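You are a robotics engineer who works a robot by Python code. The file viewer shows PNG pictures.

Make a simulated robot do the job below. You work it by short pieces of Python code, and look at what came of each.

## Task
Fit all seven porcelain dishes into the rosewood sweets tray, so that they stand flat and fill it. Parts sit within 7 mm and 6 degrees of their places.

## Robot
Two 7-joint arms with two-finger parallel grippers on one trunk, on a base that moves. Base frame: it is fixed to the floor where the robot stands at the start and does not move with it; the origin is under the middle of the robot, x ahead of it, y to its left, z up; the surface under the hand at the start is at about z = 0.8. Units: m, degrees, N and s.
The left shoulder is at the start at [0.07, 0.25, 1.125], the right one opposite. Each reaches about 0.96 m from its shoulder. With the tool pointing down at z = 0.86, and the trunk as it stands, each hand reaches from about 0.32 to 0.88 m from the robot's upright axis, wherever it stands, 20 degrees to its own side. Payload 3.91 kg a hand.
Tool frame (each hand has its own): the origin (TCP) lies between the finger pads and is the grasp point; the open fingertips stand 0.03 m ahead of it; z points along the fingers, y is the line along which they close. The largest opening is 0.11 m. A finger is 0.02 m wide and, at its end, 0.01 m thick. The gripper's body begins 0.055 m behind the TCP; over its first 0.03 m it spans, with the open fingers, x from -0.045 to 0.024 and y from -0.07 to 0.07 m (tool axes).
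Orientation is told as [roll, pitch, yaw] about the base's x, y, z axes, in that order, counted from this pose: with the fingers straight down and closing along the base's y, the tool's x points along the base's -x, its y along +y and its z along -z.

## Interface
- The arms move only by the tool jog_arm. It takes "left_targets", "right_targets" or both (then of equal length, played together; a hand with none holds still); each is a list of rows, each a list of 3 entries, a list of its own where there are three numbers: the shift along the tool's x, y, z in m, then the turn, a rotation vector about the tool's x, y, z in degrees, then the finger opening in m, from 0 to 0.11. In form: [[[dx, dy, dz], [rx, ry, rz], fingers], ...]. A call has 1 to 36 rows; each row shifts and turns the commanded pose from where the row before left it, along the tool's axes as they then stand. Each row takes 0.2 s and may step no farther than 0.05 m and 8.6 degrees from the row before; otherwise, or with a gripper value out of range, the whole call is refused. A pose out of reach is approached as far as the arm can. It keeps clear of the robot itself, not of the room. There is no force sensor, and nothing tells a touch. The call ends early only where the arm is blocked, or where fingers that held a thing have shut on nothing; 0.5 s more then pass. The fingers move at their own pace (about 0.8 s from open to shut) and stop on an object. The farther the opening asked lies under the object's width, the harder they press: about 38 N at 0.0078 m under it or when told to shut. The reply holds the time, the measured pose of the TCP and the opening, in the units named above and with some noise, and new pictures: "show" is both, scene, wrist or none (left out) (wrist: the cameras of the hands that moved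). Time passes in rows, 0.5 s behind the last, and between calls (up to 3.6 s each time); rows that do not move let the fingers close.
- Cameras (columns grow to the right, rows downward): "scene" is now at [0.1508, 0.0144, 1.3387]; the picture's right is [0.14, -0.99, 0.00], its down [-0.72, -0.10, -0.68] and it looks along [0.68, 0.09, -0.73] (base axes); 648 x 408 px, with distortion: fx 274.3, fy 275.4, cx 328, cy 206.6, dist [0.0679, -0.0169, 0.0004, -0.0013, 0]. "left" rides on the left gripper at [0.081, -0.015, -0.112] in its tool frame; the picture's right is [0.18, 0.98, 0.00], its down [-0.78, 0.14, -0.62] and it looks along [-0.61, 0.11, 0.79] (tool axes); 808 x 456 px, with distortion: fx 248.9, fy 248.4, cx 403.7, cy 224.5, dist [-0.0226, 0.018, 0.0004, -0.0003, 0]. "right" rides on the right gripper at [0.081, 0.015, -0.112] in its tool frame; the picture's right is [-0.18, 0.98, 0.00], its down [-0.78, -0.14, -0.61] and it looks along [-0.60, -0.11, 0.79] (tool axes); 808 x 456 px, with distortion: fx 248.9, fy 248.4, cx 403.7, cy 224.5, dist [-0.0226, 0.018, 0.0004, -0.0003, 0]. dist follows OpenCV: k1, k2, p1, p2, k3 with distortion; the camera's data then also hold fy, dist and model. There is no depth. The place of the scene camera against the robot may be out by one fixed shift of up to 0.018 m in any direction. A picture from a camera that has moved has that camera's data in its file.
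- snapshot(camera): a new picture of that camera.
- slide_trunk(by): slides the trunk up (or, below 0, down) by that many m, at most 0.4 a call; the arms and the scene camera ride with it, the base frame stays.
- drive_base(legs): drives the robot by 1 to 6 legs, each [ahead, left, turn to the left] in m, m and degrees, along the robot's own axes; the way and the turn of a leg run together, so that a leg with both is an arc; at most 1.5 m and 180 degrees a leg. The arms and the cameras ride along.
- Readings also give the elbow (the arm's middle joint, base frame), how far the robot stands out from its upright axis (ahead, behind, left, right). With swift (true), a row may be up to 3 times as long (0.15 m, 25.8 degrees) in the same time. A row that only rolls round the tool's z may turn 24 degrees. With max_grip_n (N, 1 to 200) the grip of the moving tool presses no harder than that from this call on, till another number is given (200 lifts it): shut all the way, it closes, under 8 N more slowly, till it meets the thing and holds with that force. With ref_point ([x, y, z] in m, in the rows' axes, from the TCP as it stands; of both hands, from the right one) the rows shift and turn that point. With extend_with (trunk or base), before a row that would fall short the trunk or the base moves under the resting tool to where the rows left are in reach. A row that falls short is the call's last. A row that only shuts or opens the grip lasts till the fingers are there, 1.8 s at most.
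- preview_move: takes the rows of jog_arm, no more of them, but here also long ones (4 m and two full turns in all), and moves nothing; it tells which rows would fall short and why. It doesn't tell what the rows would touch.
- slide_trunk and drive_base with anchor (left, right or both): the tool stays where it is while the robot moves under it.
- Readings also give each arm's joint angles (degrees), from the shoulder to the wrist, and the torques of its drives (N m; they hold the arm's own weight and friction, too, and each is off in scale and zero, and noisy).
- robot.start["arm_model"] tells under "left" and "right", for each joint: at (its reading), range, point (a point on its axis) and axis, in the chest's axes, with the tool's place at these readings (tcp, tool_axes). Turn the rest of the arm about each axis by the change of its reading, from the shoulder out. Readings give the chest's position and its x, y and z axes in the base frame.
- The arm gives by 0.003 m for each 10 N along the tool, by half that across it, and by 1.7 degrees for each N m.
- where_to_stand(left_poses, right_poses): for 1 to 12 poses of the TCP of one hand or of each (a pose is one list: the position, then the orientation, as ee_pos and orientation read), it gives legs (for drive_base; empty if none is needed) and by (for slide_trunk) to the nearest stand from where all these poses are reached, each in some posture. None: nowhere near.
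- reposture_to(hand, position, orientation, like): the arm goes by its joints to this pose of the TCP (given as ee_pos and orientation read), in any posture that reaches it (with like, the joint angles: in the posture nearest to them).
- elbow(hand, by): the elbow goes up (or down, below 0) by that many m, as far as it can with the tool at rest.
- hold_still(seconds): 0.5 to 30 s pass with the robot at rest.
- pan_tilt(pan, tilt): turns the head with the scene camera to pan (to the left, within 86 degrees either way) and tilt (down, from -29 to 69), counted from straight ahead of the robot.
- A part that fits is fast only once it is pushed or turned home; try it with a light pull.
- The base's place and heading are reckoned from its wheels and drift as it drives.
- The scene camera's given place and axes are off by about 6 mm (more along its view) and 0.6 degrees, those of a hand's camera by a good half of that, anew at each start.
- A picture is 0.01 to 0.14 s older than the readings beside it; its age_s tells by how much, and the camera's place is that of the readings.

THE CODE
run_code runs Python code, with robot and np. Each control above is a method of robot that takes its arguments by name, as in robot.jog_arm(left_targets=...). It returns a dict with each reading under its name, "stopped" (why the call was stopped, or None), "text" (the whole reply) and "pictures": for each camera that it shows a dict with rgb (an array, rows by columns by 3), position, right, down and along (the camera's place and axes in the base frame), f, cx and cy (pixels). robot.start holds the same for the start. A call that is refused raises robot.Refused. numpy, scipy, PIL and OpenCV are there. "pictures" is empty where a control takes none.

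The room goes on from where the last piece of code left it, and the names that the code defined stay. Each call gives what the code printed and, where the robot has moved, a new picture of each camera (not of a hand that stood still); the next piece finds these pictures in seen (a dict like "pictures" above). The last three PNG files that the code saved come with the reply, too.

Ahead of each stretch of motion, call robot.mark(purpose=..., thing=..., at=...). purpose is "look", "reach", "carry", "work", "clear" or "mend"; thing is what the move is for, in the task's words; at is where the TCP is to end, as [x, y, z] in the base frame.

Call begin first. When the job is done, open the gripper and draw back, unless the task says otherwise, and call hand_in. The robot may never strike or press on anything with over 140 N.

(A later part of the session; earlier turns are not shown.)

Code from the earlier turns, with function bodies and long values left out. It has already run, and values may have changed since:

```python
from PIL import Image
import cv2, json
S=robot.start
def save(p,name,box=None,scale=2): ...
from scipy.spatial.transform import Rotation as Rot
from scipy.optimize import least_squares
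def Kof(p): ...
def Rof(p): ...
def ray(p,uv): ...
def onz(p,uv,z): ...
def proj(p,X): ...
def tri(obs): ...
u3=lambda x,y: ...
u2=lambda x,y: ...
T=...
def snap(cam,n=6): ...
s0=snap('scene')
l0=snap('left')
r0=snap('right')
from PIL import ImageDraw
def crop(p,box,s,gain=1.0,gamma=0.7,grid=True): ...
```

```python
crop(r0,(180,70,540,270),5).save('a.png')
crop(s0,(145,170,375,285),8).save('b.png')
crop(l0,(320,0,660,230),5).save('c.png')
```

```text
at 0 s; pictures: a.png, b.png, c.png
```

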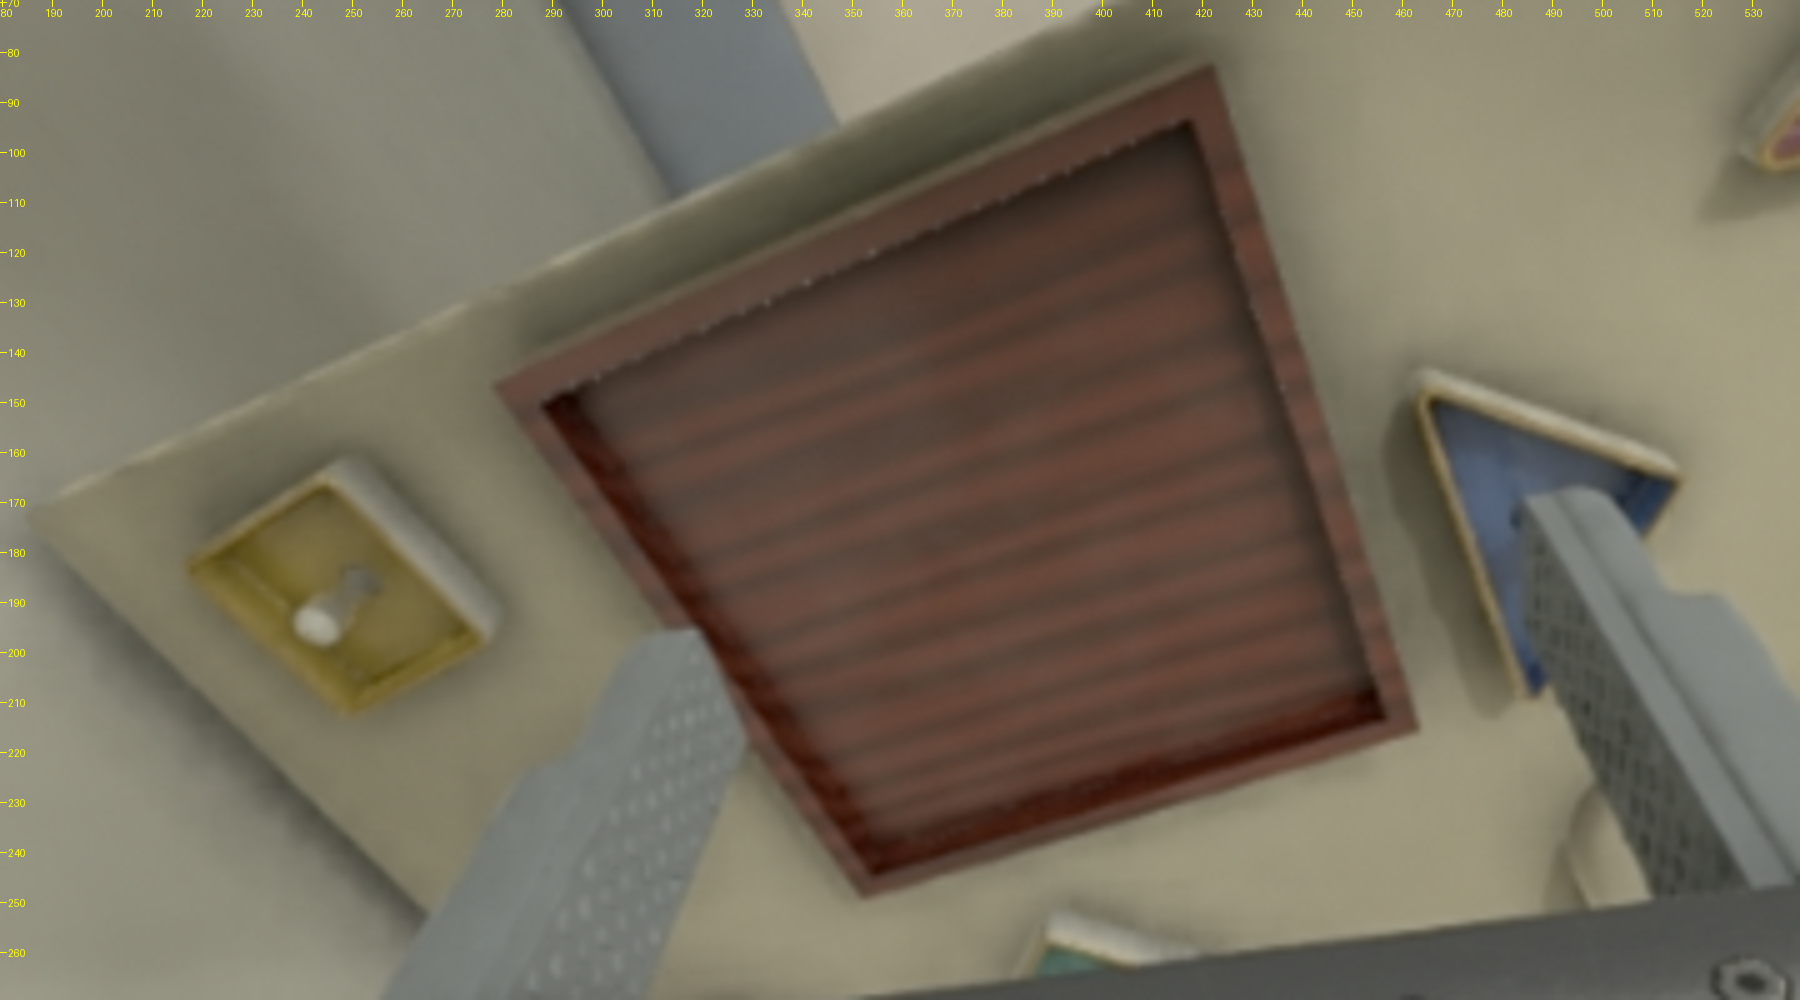

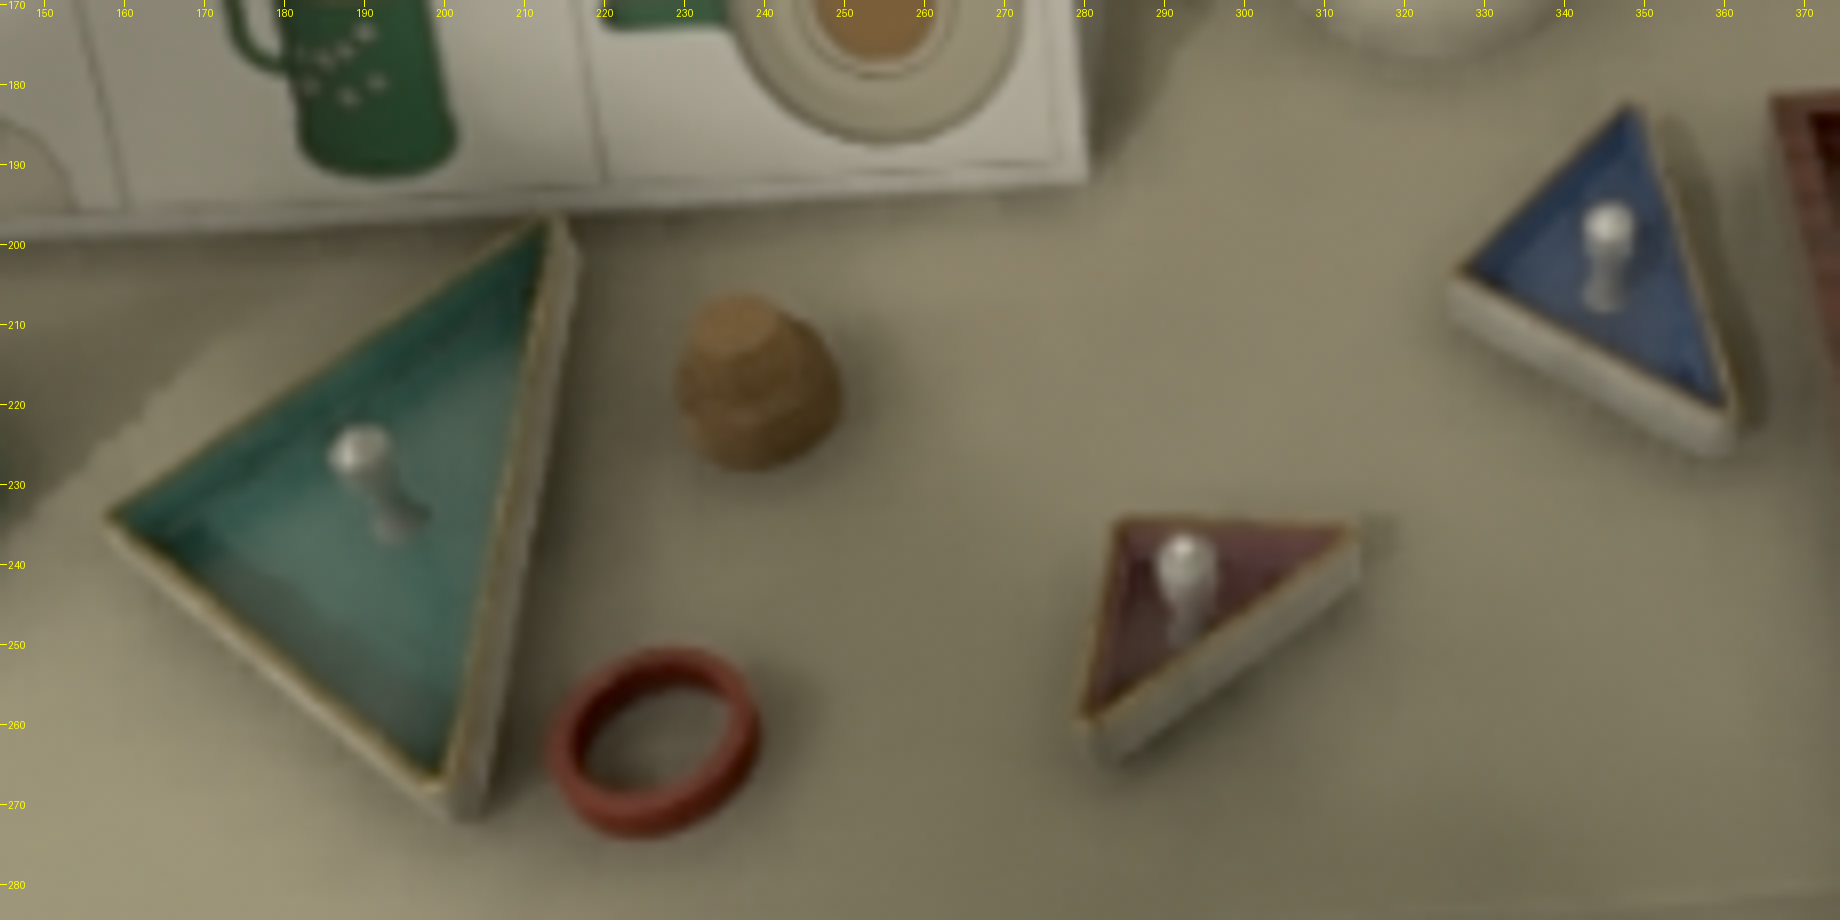

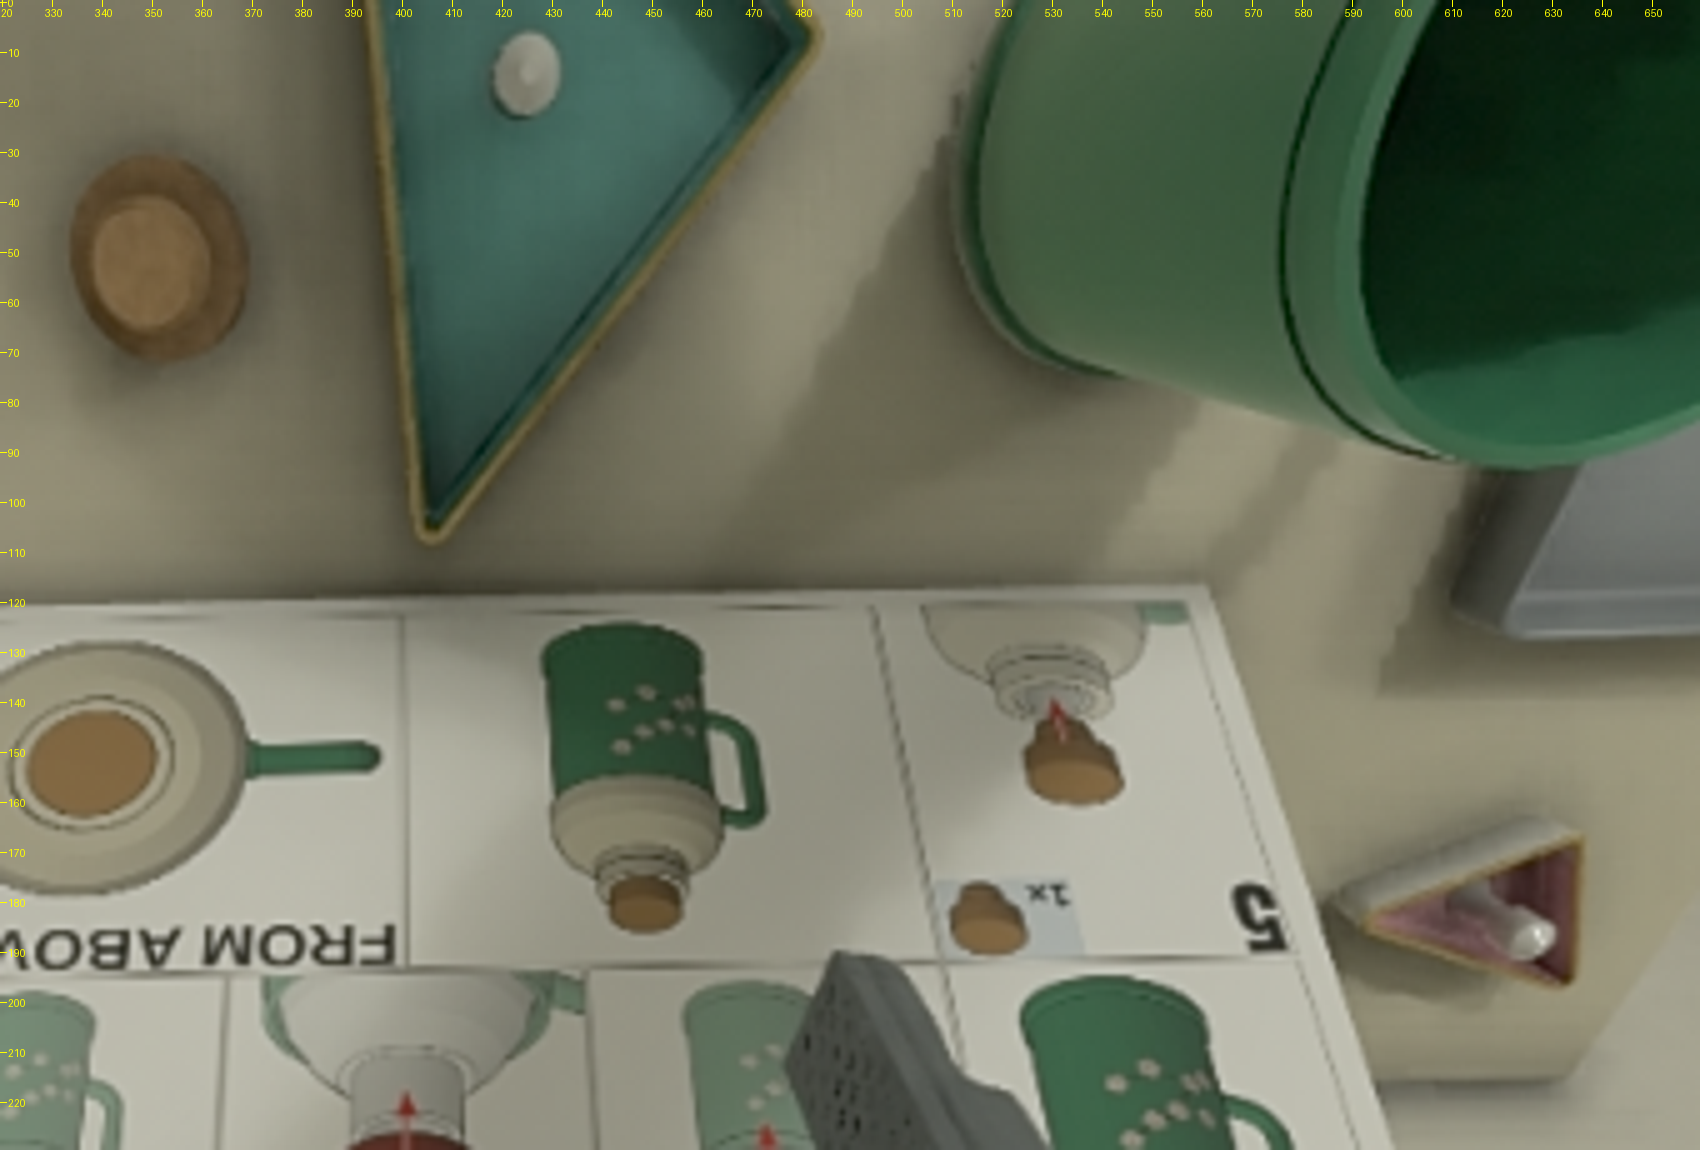

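```python
def C(box,s): return lambda x,y: np.array([box[0]+x/s-.5,box[1]+y/s-.5])
sc=C((355,130),7); sb=C((145,170),8); ra=C((180,70),5); rb=C((510,0),6); la=C((40,0),6); lc=C((320,0),5)
# nominal shapes (unit square side 1), CCW, about centroid. triangles: vertex0 = right angle at +x
def shape(kind):
    if kind in('L','M','S'):
        h={'L':.5,'M':.5/np.sqrt(2),'S':.25}[kind]
        return np.array([[2*h/3,0],[-h/3,h],[-h/3,-h]])
    if kind=='Q': return np.array([[.25,0],[0,.25],[-.25,0],[0,-.25]])
    if kind=='P': return np.array([[.375,.125],[-.125,.125],[-.375,-.125],[.125,-.125]])
    if kind=='Pm': return np.array([[.375,-.125],[.125,.125],[-.375,.125],[-.125,-.125]])
def inset(V,d):
    out=[]
    n=len(V)
    for i in range(n):
        a=V[i]-V[i-1];b=V[(i+1)%n]-V[i]
        na=np.array([-a[1],a[0]])/np.linalg.norm(a);nb=np.array([-b[1],b[0]])/np.linalg.norm(b)
        out.append(V[i]+d*(na+nb)/(1+na@nb))
    return np.array(out)
def R2(a): a=np.radians(a); return np.array([[np.cos(a),-np.sin(a)],[np.sin(a),np.cos(a)]])
OB={ # name: (level, obs)
'oFL':('tray',[(s0,sc(79,363)),(r0,ra(1420,730)),(l0,la(661,767))]),
'oFR':('tray',[(s0,sc(735,322)),(r0,ra(862,899))]),
'oNR':('tray',[(s0,sc(1083,888)),(r0,ra(492,386))]),
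'oNL':('tray',[(s0,sc(218,935)),(r0,ra(1213,63))]),
'iFL':('tray',[(s0,sc(113,380)),(r0,ra(1387,718)),(l0,la(583,722))]),
'iFR':('tray',[(s0,sc(722,343)),(r0,ra(873,876))]),
'iNR':('tray',[(s0,sc(1030,860)),(r0,ra(541,404))]),
'iNL':('tray',[(s0,sc(247,904)),(r0,ra(1191,120))]),
'blue0':('rim',[(s0,sb(1456,271)),(r0,ra(1682,478)),(l0,la(964,447))]),
'blue1':('rim',[(s0,sb(1732,415)),(r0,ra(1423,394)),(l0,la(366,48))]),
'blue2':('rim',[(s0,sb(1634,101)),(r0,ra(1528,698)),(l0,la(871,787))]),
'blueK':('knob',[(s0,sb(1609,224)),(l0,la(700,473))]),
'tealL0':('rim',[(s0,sb(108,516)),(l0,lc(818,35))]),
'tealL1':('rim',[(s0,sb(440,793))]),
'tealL2':('rim',[(s0,sb(555,213)),(l0,lc(430,541)),(r0,rb(1188,778))]),
'tealLK':('knob',[(s0,sb(360,452)),(l0,lc(527,73)),(r0,rb(1692,220))]),
'tealR0':('rim',[(s0,sc(517,247)),(l0,la(103,976))]),
'tealR1':('rim',[(s0,sc(662,80)),(l0,la(78,1297))]),
'tealR2':('rim',[(s0,sc(200,118)),(l0,la(748,1273))]),
'tealRK':('knob',[(s0,sc(465,113)),(l0,la(283,1221))]),
'red10':('rim',[(s0,sb(1117,518)),(r0,rb(428,538))]),
'red11':('rim',[(s0,sb(1081,722)),(r0,rb(473,205))]),
'red12':('rim',[(s0,sb(1357,526)),(r0,rb(137,617))]),
'red1K':('knob',[(s0,sb(1186,560)),(r0,rb(367,467))]),
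'red20':('rim',[(l0,lc(1582,840))]),
'red21':('rim',[(l0,lc(1364,921))]),
'red22':('rim',[(l0,lc(1569,984))]),
'red2K':('knob',[(l0,lc(1531,938))]),
'yel0':('rim',[(s0,sc(1383,636)),(r0,ra(349,714))]),
'yel1':('rim',[(s0,sc(1168,668)),(r0,ra(486,638))]),
'yel2':('rim',[(s0,sc(1332,867)),(r0,ra(327,479))]),
'yel3':('rim',[(s0,sc(1574,828)),(r0,ra(190,570))]),
'yelK':('knob',[(s0,sc(1395,717)),(r0,ra(316,626))]),
'green0':('rim',[(s0,sc(1193,335))]),
'green1':('rim',[(s0,sc(1014,358))]),
'green2':('rim',[(s0,sc(946,529))]),
'green3':('rim',[(s0,sc(1143,503))]),
'greenK':('knob',[(s0,sc(1100,396))]),
'cork':(None,[(s0,sb(735,325)),(r0,rb(983,645)),(l0,lc(151,262))]),
'cardBR':(None,[(s0,sb(1087,182)),(r0,u2(1167,346)),(l0,u2(606,243))]),
'cardTR':(None,[(s0,u3(806,208)),(r0,u2(1376,697))]),
'cardTL':(None,[(s0,u3(235,216)),(l0,u2(1252,625))]),
'bNL':('tab',[(s0,sc(210,983))]),'bNR':('tab',[(s0,sc(1048,932))]),'bFL':('tab',[(l0,la(732,738))]),
'tabNR':('tab',[(s0,u3(1842,800)),(r0,ra(25,515))]),
}
def corr(p,e):
    R=Rof(p); q=dict(p); q['position']=p['position']+R@e[:3]
    Rn=R@Rot.from_rotvec(e[3:6]).as_matrix(); q['right'],q['down'],q['along']=Rn.T
    return q
names=list(OB); lv=['tray','rim','knob','tab']; z0={'tray':.825,'rim':.822,'knob':.845,'tab':.8}
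X0=[onz(*OB[n][1][0],z0[OB[n][0]]) if OB[n][0] else tri(OB[n][1])[0] for n in names]
cams=['scene','left','right']
def res(x,verbose=False):
    E={c:x[6*i:6*i+6] for i,c in enumerate(cams)}; Z=dict(zip(lv,x[18:22])); X=dict(zip(names,x[22:].reshape(-1,3)))
    Q={p['cam']:corr(p,E[p['cam']]) for p in(s0,l0,r0)}
    r=[]
    for n in names:
        for p,uv in OB[n][1]:
            d=proj(Q[p['cam']],X[n])-uv; r+=list(d/.5)
            if verbose and np.abs(d).max()>.8: print(n,p['cam'],d)
        if OB[n][0]: r.append((X[n][2]-Z[OB[n][0]])/.0002)
    for k in('NL','NR','FL'): r+=list((X['b'+k]-X['o'+k])[:2]/.0003)
    r+=list(E['scene'][:3]/.01)+list(E['scene'][3:]/np.radians(.5))
    for c in('left','right'): r+=list(E[c][:3]/.0025)+list(E[c][3:]/np.radians(.3))
    return np.array(r)
sol=least_squares(res,np.r_[np.zeros(18),[z0[k] for k in lv],np.ravel(X0)],x_scale=.01)
res(sol.x,True);print(sol.cost)
E={c:sol.x[6*i:6*i+6] for i,c in enumerate(cams)}
for c in cams: print(c,E[c][:3],np.degrees(E[c][3:]))
cov=np.linalg.inv(sol.jac.T@sol.jac)
print(dict(zip(lv,sol.x[18:22])),np.sqrt(np.diag(cov))[18:25])
X=dict(zip(names,sol.x[22:].reshape(-1,3)))
for n in names: print(n,X[n])
def sides(ns):
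    P=np.array([X[n][:2] for n in ns]);D=np.roll(P,-1,0)-P
    print(ns[0],np.linalg.norm(D,axis=1),np.degrees(np.arctan2(D[:,1],D[:,0])).round(1),P.mean(0))
sides(['oNR','oFR','oFL','oNL']);sides(['iNR','iFR','iFL','iNL'])
for d,n in(('blue',3),('tealL',3),('tealR',3),('red1',3),('red2',3),('yel',4),('green',4)): sides([d+str(i) for i in range(n)])
```

```text
blue2 right [0.9237 0.654 ]
cork right [ 0.1022 -0.8223]
25.810709252123083
scene [0.0074 0.0109 0.0095] [-0.1233 -0.2109  0.653 ]
left [-0.0015  0.0024  0.0026] [ 0.1266  0.3333 -0.1135]
right [ 0.0006 -0.0021 -0.0036] [-0.1129 -0.0682 -0.3458]
{'tray': np.float64(0.8182391521462776), 'rim': np.float64(0.81266205636855), 'knob': np.float64(0.829372633625233), 'tab': np.float64(0.7938824171525347)} [0.004  0.004  0.0039 0.0042 0.0033 0.0025 0.004 ]
oFL [ 0.7222 -0.0157  0.8182]
oFR [ 0.7754 -0.2694  0.8182]
oNR [ 0.5223 -0.3215  0.8182]
oNL [ 0.4698 -0.0676  0.8183]
iFL [ 0.7139 -0.0293  0.8182]
iFR [ 0.7624 -0.2612  0.8182]
iNR [ 0.531  -0.3084  0.8182]
iNL [ 0.4833 -0.0761  0.8182]
blue0 [0.6305 0.081  0.8127]
blue1 [ 0.5823 -0.0099  0.8127]
blue2 [0.72   0.0305 0.8126]
blueK [0.6438 0.0326 0.8294]
tealL0 [0.4873 0.4506 0.8127]
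tealL1 [0.4136 0.3178 0.8127]
tealL2 [0.6206 0.377  0.8127]
tealLK [0.5083 0.38   0.8294]
tealR0 [ 0.8202 -0.1929  0.8127]
tealR1 [ 0.9491 -0.2717  0.8127]
tealR2 [ 0.9002 -0.0641  0.8127]
tealRK [ 0.8897 -0.1742  0.8294]
red10 [0.521  0.1649 0.8127]
red11 [0.4536 0.1572 0.8127]
red12 [0.527  0.0959 0.8127]
red1K [0.4981 0.1373 0.8294]
red20 [0.6428 0.802  0.8127]
red21 [0.6862 0.7464 0.8127]
red22 [0.6965 0.8424 0.8127]
red2K [0.6752 0.7947 0.8294]
yel0 [ 0.6424 -0.45    0.8127]
yel1 [ 0.6185 -0.3768  0.8127]
yel2 [ 0.545  -0.3996  0.8127]
yel3 [ 0.5698 -0.4736  0.8127]
yelK [ 0.5931 -0.4254  0.8294]
green0 [ 0.7941 -0.4408  0.8127]
green1 [ 0.7729 -0.3717  0.8127]
green2 [ 0.6761 -0.3239  0.8127]
green3 [ 0.6976 -0.3941  0.8127]
greenK [ 0.7345 -0.3833  0.8294]
cork [0.5644 0.2911 0.8313]
cardBR [0.6755 0.2151 0.7965]
cardTR [0.8198 0.2431 1.0601]
cardTL [0.7428 0.6659 1.0563]
bNL [ 0.4697 -0.0676  0.7939]
bNR [ 0.5223 -0.3215  0.7939]
bFL [ 0.7222 -0.0158  0.7939]
tabNR [ 0.5446 -0.5375  0.7939]
oNR [0.2584 0.2592 0.2578 0.2593] [  11.6  101.8 -168.4  -78.3] [ 0.6224 -0.1686]
iNR [0.2362 0.2369 0.2354 0.2372] [  11.5  101.8 -168.5  -78.4] [ 0.6226 -0.1687]
blue0 [0.1028 0.1435 0.1028] [-117.9   16.3  150.6] [0.6443 0.0339]
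tealL0 [0.1519 0.2153 0.1523] [-119.    16.   151.1] [0.5072 0.3818]
tealR0 [0.1511 0.2133 0.1516] [ -31.4  103.3 -121.8] [ 0.8899 -0.1762]
red10 [0.0678 0.0956 0.0692] [-173.5  -39.9   95. ] [0.5005 0.1394]
red20 [0.0706 0.0966 0.0672] [ -52.    83.9 -143.1] [0.6751 0.7969]
yel0 [0.077  0.0769 0.078  0.0764] [ 108.1 -162.7  -71.5   18. ] [ 0.5939 -0.425 ]
green0 [0.0724 0.108  0.0734 0.1073] [107.1 153.7 -72.9 -25.8] [ 0.7352 -0.3826]
at 0 s; pictures: none, as the robot has not moved
```

```python
sC,lC,rC=[corr(p,E[p['cam']]) for p in(s0,l0,r0)]
# jug top rim: circle fit from both views
js=[u3(80,570),u3(110,535),u3(180,497),u3(240,490),u3(290,505),u3(297,530),u3(260,575),u3(190,605),u3(120,608)]
jl=[lc(1338,260),lc(1390,0),lc(1365,400),lc(1440,455),lc(1530,467),lc(1650,445),u2(1420,70),u2(1480,15)]
def circ(x): return np.r_[np.linalg.norm(onz(sC,js,x[2])[:,:2]-x[:2],axis=1)-x[3],np.linalg.norm(onz(lC,jl,x[2])[:,:2]-x[:2],axis=1)-x[3]]
f=least_squares(circ,[.45,.58,.98,.06]);print('jug',f.x,f.fun)
print('jug base',onz(sC,[u3(255,750),u3(310,773),u3(400,745),u3(432,690)],.794))
b=onz(sC,[sc(812,170),sc(960,252),sc(1060,200)],.80);print('bottle base',b)
for z in(1.0,1.03,1.06): print('bottle top',onz(sC,u3(1580,255),z))
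print('shoulder',tri([(sC,u3(973,428)),(lC,u2(470,408))]))
TH=11.65; UV=lambda P:np.array(P)[...,:2]@R2(TH)
print('far edge',UV(onz(lC,[u2(20,449),u2(450,441),u2(1270,431)],.794)))
print('near edge',UV(onz(sC,[u3(0,935),u3(900,870),u3(1842,800)],.794)))
print('wall floor',UV(onz(rC,[u2(500,0),u2(628,218)],0)),UV(onz(sC,[u3(1400,1020),u3(1483,1220)],0.)))
print('legs',UV(onz(sC,[u3(465,1100),u3(1380,1025)],0.)))
R0=np.diag([-1.,1,-1])
def Rtool(o): return Rot.from_euler('xyz',o,degrees=True).as_matrix()@R0
def relrow(p,R,p2,R2_,g): return [list(map(float,R.T@(np.array(p2)-p))),list(map(float,Rot.from_matrix(R.T@R2_).as_rotvec(degrees=True))),float(g)]
pr=np.array(S['right_ee_pos']);Rr=Rtool(S['right_orientation'])
print(robot.preview_move(right_targets=[relrow(pr,Rr,[.594,-.425,.845],Rtool([0,0,0]),.04)]))
print(robot.preview_move(right_targets=[relrow(pr,Rr,[.89,-.175,.845],Rtool([0,0,0]),.04)]))
print(robot.where_to_stand(left_poses=[[.675,.795,.845,0,0,40],[.56,-.1,.85,0,0,-40]],right_poses=[[.89,-.175,.845,0,0,0],[.594,-.425,.845,0,0,0],[.735,-.383,.845,0,0,0]]))
```

```text
jug [0.4823 0.5546 0.9659 0.056 ] [-0.0003  0.0012  0.0059  0.0001 -0.0026 -0.0006  0.0047  0.0037 -0.0021 -0.0039 -0.0022 -0.0006  0.0004  0.0013  0.0032 -0.0063 -0.0018]
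jug base [[0.4408 0.6017 0.794 ]
 [0.4267 0.5488 0.794 ]
 [0.4568 0.5004 0.794 ]
 [0.5087 0.5079 0.794 ]]
bottle base [[ 0.9067 -0.33    0.8   ]
 [ 0.8545 -0.3776  0.8   ]
 [ 0.8952 -0.4271  0.8   ]]
bottle top [ 0.9297 -0.3952  1.    ]
bottle top [ 0.8576 -0.358   1.03  ]
bottle top [ 0.7855 -0.3208  1.06  ]
shoulder (array([0.8146, 0.1136, 0.868 ]), [array([-0.4,  0.8]), array([-1.1,  1.2])])
far edge [[ 0.9081 -0.5829]
 [ 0.9067 -0.1511]
 [ 0.912   0.7337]]
near edge [[ 0.4226  0.5818]
 [ 0.4141  0.0215]
 [ 0.4247 -0.6357]]
wall floor [[ 0.0871 -0.6619]
 [ 0.4887 -0.6597]] [[ 0.5266 -0.6537]
 [ 0.2927 -0.6569]]
legs [[ 0.5262  0.6919]
 [ 0.5215 -0.6218]]
{'stopped': None, 'text': 'every row is in reach', 'every row is in reach': '', 'pictures': {}}
{'stopped': None, 'text': 'right hand would fall short: row 1 (row 1: joint 7 at its end (1 is at the shoulder); short by 0.066 m and 0.0 degrees; no clear posture reaches the last pose from here; it does with the base 0.2 m ahead and 0.0 to the left; with extend_with the robot looks for a place from which the rows are in reach)', 'right hand would fall short': 'row 1 (row 1: joint 7 at its end (1 is at the shoulder); short by 0.066 m and 0.0 degrees; no clear posture reaches the last pose from here; it does with the base 0.2 m ahead and 0.0 to the left; with extend_with the robot looks for a place from which the rows are in reach)', 'pictures': {}}
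{'stopped': None, 'text': 'legs: [[0.15, 0.15, 0.0]]\nby: 0.0', 'legs': [[0.15, 0.15, 0.0]], 'by': 0.0, 'pictures': {}}
at 0 s; pictures: scene
```

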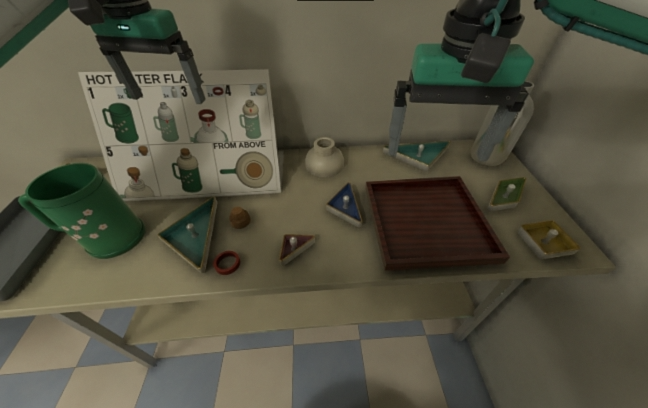

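```python
robot.mark(purpose='reach',thing='porcelain dishes (stand from which all seven and the tray are in reach)',at=[0.602,0.065,1.117])
r=robot.drive_base(legs=[[0.11,0.16,0]])
print(r['text'])
last=r
s1=snap('scene');l1=snap('left');r1=snap('right')
```

```text
clock: 2.0
left_ee_pos: [0.7194, 0.531, 1.11]
left_orientation: [-0.2, 0.1, -0.1]
left_grip_width: 0.1103
left_joint angles: [92.9, 52.7, -67.0, 89.2, 91.7, -115.3, 37.3]
left_joint torques: [24.1, -1.69, 12.82, -1.01, 0.09, -0.11, -0.13]
left_elbow: [0.4388, 0.7159, 1.1436]
right_ee_pos: [0.6016, 0.0641, 1.1157]
right_orientation: [-0.3, 0.2, -0.2]
right_grip_width: 0.11
right_joint angles: [103.8, 32.0, -78.0, 108.9, -72.3, 104.1, -99.6]
right_joint torques: [24.06, 1.51, 8.66, -3.2, 0.22, 0.0, 0.17]
right_elbow: [0.518, -0.287, 1.2131]
trunk travel left (down, up): [-0.56, 0.38]
robot x, y, heading: [0.11, 0.1638, -0.0]
stands out: [0.668, 0.29, 0.64, 0.517]
chest position: [0.1155, 0.1621, 1.1254]
chest axes: [[1.0, -0.0019, -0.0047], [0.0019, 1.0, -0.0017], [0.0047, 0.0017, 1.0]]
head pan, tilt: [8.0, 46.7]
at 2 s; pictures: scene, right, left
```

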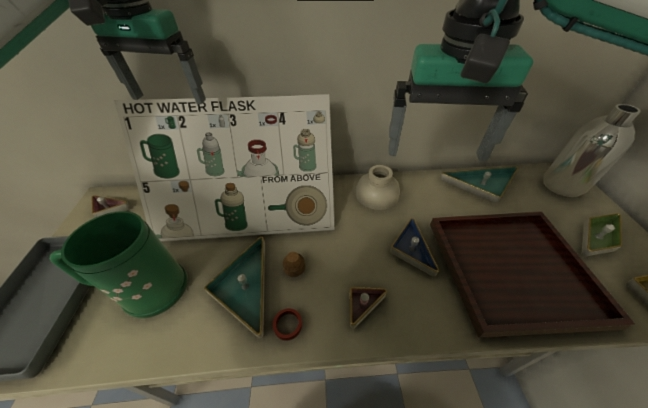

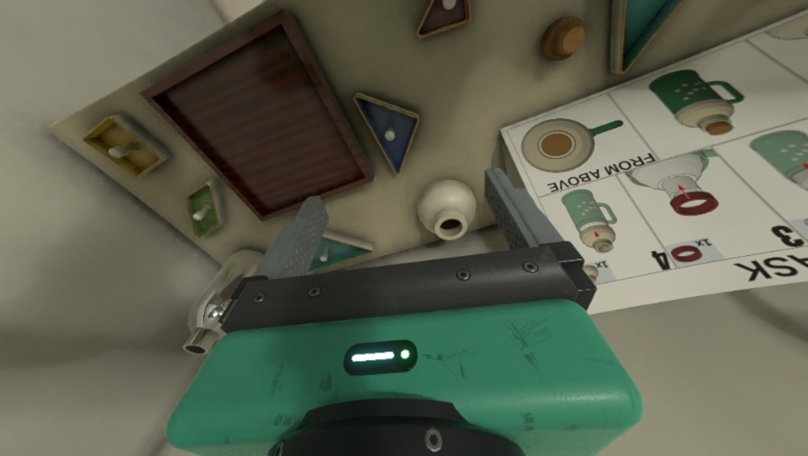

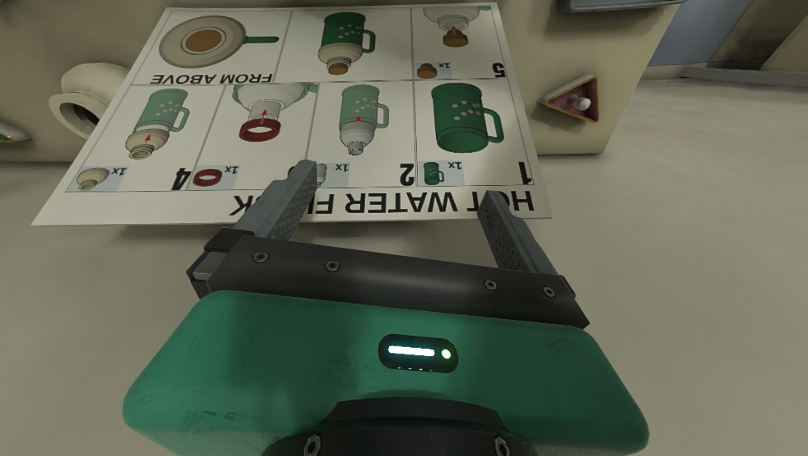

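```python
for a,b in((s0,s1),(l0,l1),(r0,r1)): print(b['position']-a['position'],Rot.from_matrix(Rof(b)@Rof(a).T).as_rotvec(degrees=True))
from scipy.ndimage import map_coordinates, gaussian_filter1d
KIND={'tealL':'L','tealR':'L','blue':'M','red1':'S','red2':'S','yel':'Q','green':'Pm'}
# parameter store
P={'E_'+c:E[c].copy() for c in cams}
P['stand0']=np.zeros(3)
P['tray']=np.array([.6225,-.1686,11.65]); P['trayS']=np.array([.2364,.2587,.8182])
P['dishS']=np.array([.233,.003]); P['zrim']=np.array([.8127]); P['hknob']=np.array([.0167]); P['floor']=np.array([.006])
for d,a in dict(tealL=106,tealR=193.3,blue=106.3,red1=50.1,red2=174,yel=-27,green=154).items(): P[d]=np.r_[X[d+'K'][:2],a]
def camOf(p,P):
    q=corr(p,P['E_'+p['cam']])
    if p.get('stand')==0:
        s=P['stand0'];M=Rot.from_euler('z',s[2]).as_matrix()
        q['position']=M@q['position']+np.r_[s[:2],0]
        for k in('right','down','along'): q[k]=M@q[k]
    if 'V_'+p.get('id','') in P: q=corr(q,P['V_'+p['id']])
    return q
def rimloc(d,P,extra=0): return inset(shape(KIND[d.split('@')[0]])*P['dishS'][0],P['dishS'][1]+extra)
def poly(o,P):
    if o in('trayI','trayO'):
        h=P['trayS'][0 if o=='trayI' else 1]/2
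        V=np.array([[-h,-h],[h,-h],[h,h],[-h,h]])@R2(P['tray'][2]).T+P['tray'][:2]
        return np.c_[V,np.full(4,P['trayS'][2])]
    V=rimloc(o,P)@R2(P[o][2]).T+P[o][:2]
    return np.c_[V,np.full(len(V),P['zrim'][0]+(P['floor'][0] if '@' in o else 0))]
def knob(o,P): return np.r_[P[o][:2],P['zrim'][0]+P['hknob'][0]+(P['floor'][0] if '@' in o else 0)]
for p,i in((s0,'s0'),(l0,'l0'),(r0,'r0')): p['stand']=0;p['id']=i
for p,i in((s1,'s1'),(l1,'l1'),(r1,'r1')): p['id']=i
def overlay(p,objs,box,s,pts=None,**kw):
    im=crop(p,box,s,**kw);d=ImageDraw.Draw(im);q=camOf(p,P)
    f=lambda uv:(np.array(uv)-box[:2]+.5)*s
    for o in objs:
        V=poly(o,P) if isinstance(o,str) else o
        for i in range(len(V)):
            W=np.linspace(V[i],V[(i+1)%len(V)],25); W=W[ray_ok(q,W)]
            for x,y in f(proj(q,W)): d.ellipse([x-1,y-1,x+1,y+1],fill='cyan')
        if isinstance(o,str) and o[:4]!='tray':
            x,y=f(proj(q,knob(o,P))); d.ellipse([x-2,y-2,x+2,y+2],fill='red')
    if pts is not None and len(pts):
        for x,y in f(pts): d.ellipse([x-1,y-1,x+1,y+1],fill='magenta')
    return im
def ray_ok(q,W):
    Y=(W-q['position'])@Rof(q); return (Y[:,2]>.02)&(np.hypot(Y[:,0],Y[:,1])<2.0*Y[:,2])
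ALL=['trayI','trayO']+list(KIND)
overlay(s1,ALL,(70,140,648,350),3).save('a.png')
overlay(r1,ALL,(60,0,700,280),3).save('b.png')
overlay(l1,ALL,(520,55,620,140),10).save('c.png')
```

```text
[ 0.1112  0.1608 -0.0001] [-0.0544  0.0345 -0.1045]
[0.1117 0.1594 0.0001] [-0.182   0.1693 -0.1226]
[ 0.1111  0.1602 -0.0001] [-0.1476  0.0366 -0.0857]
at 2 s; pictures: a.png, b.png, c.png
```

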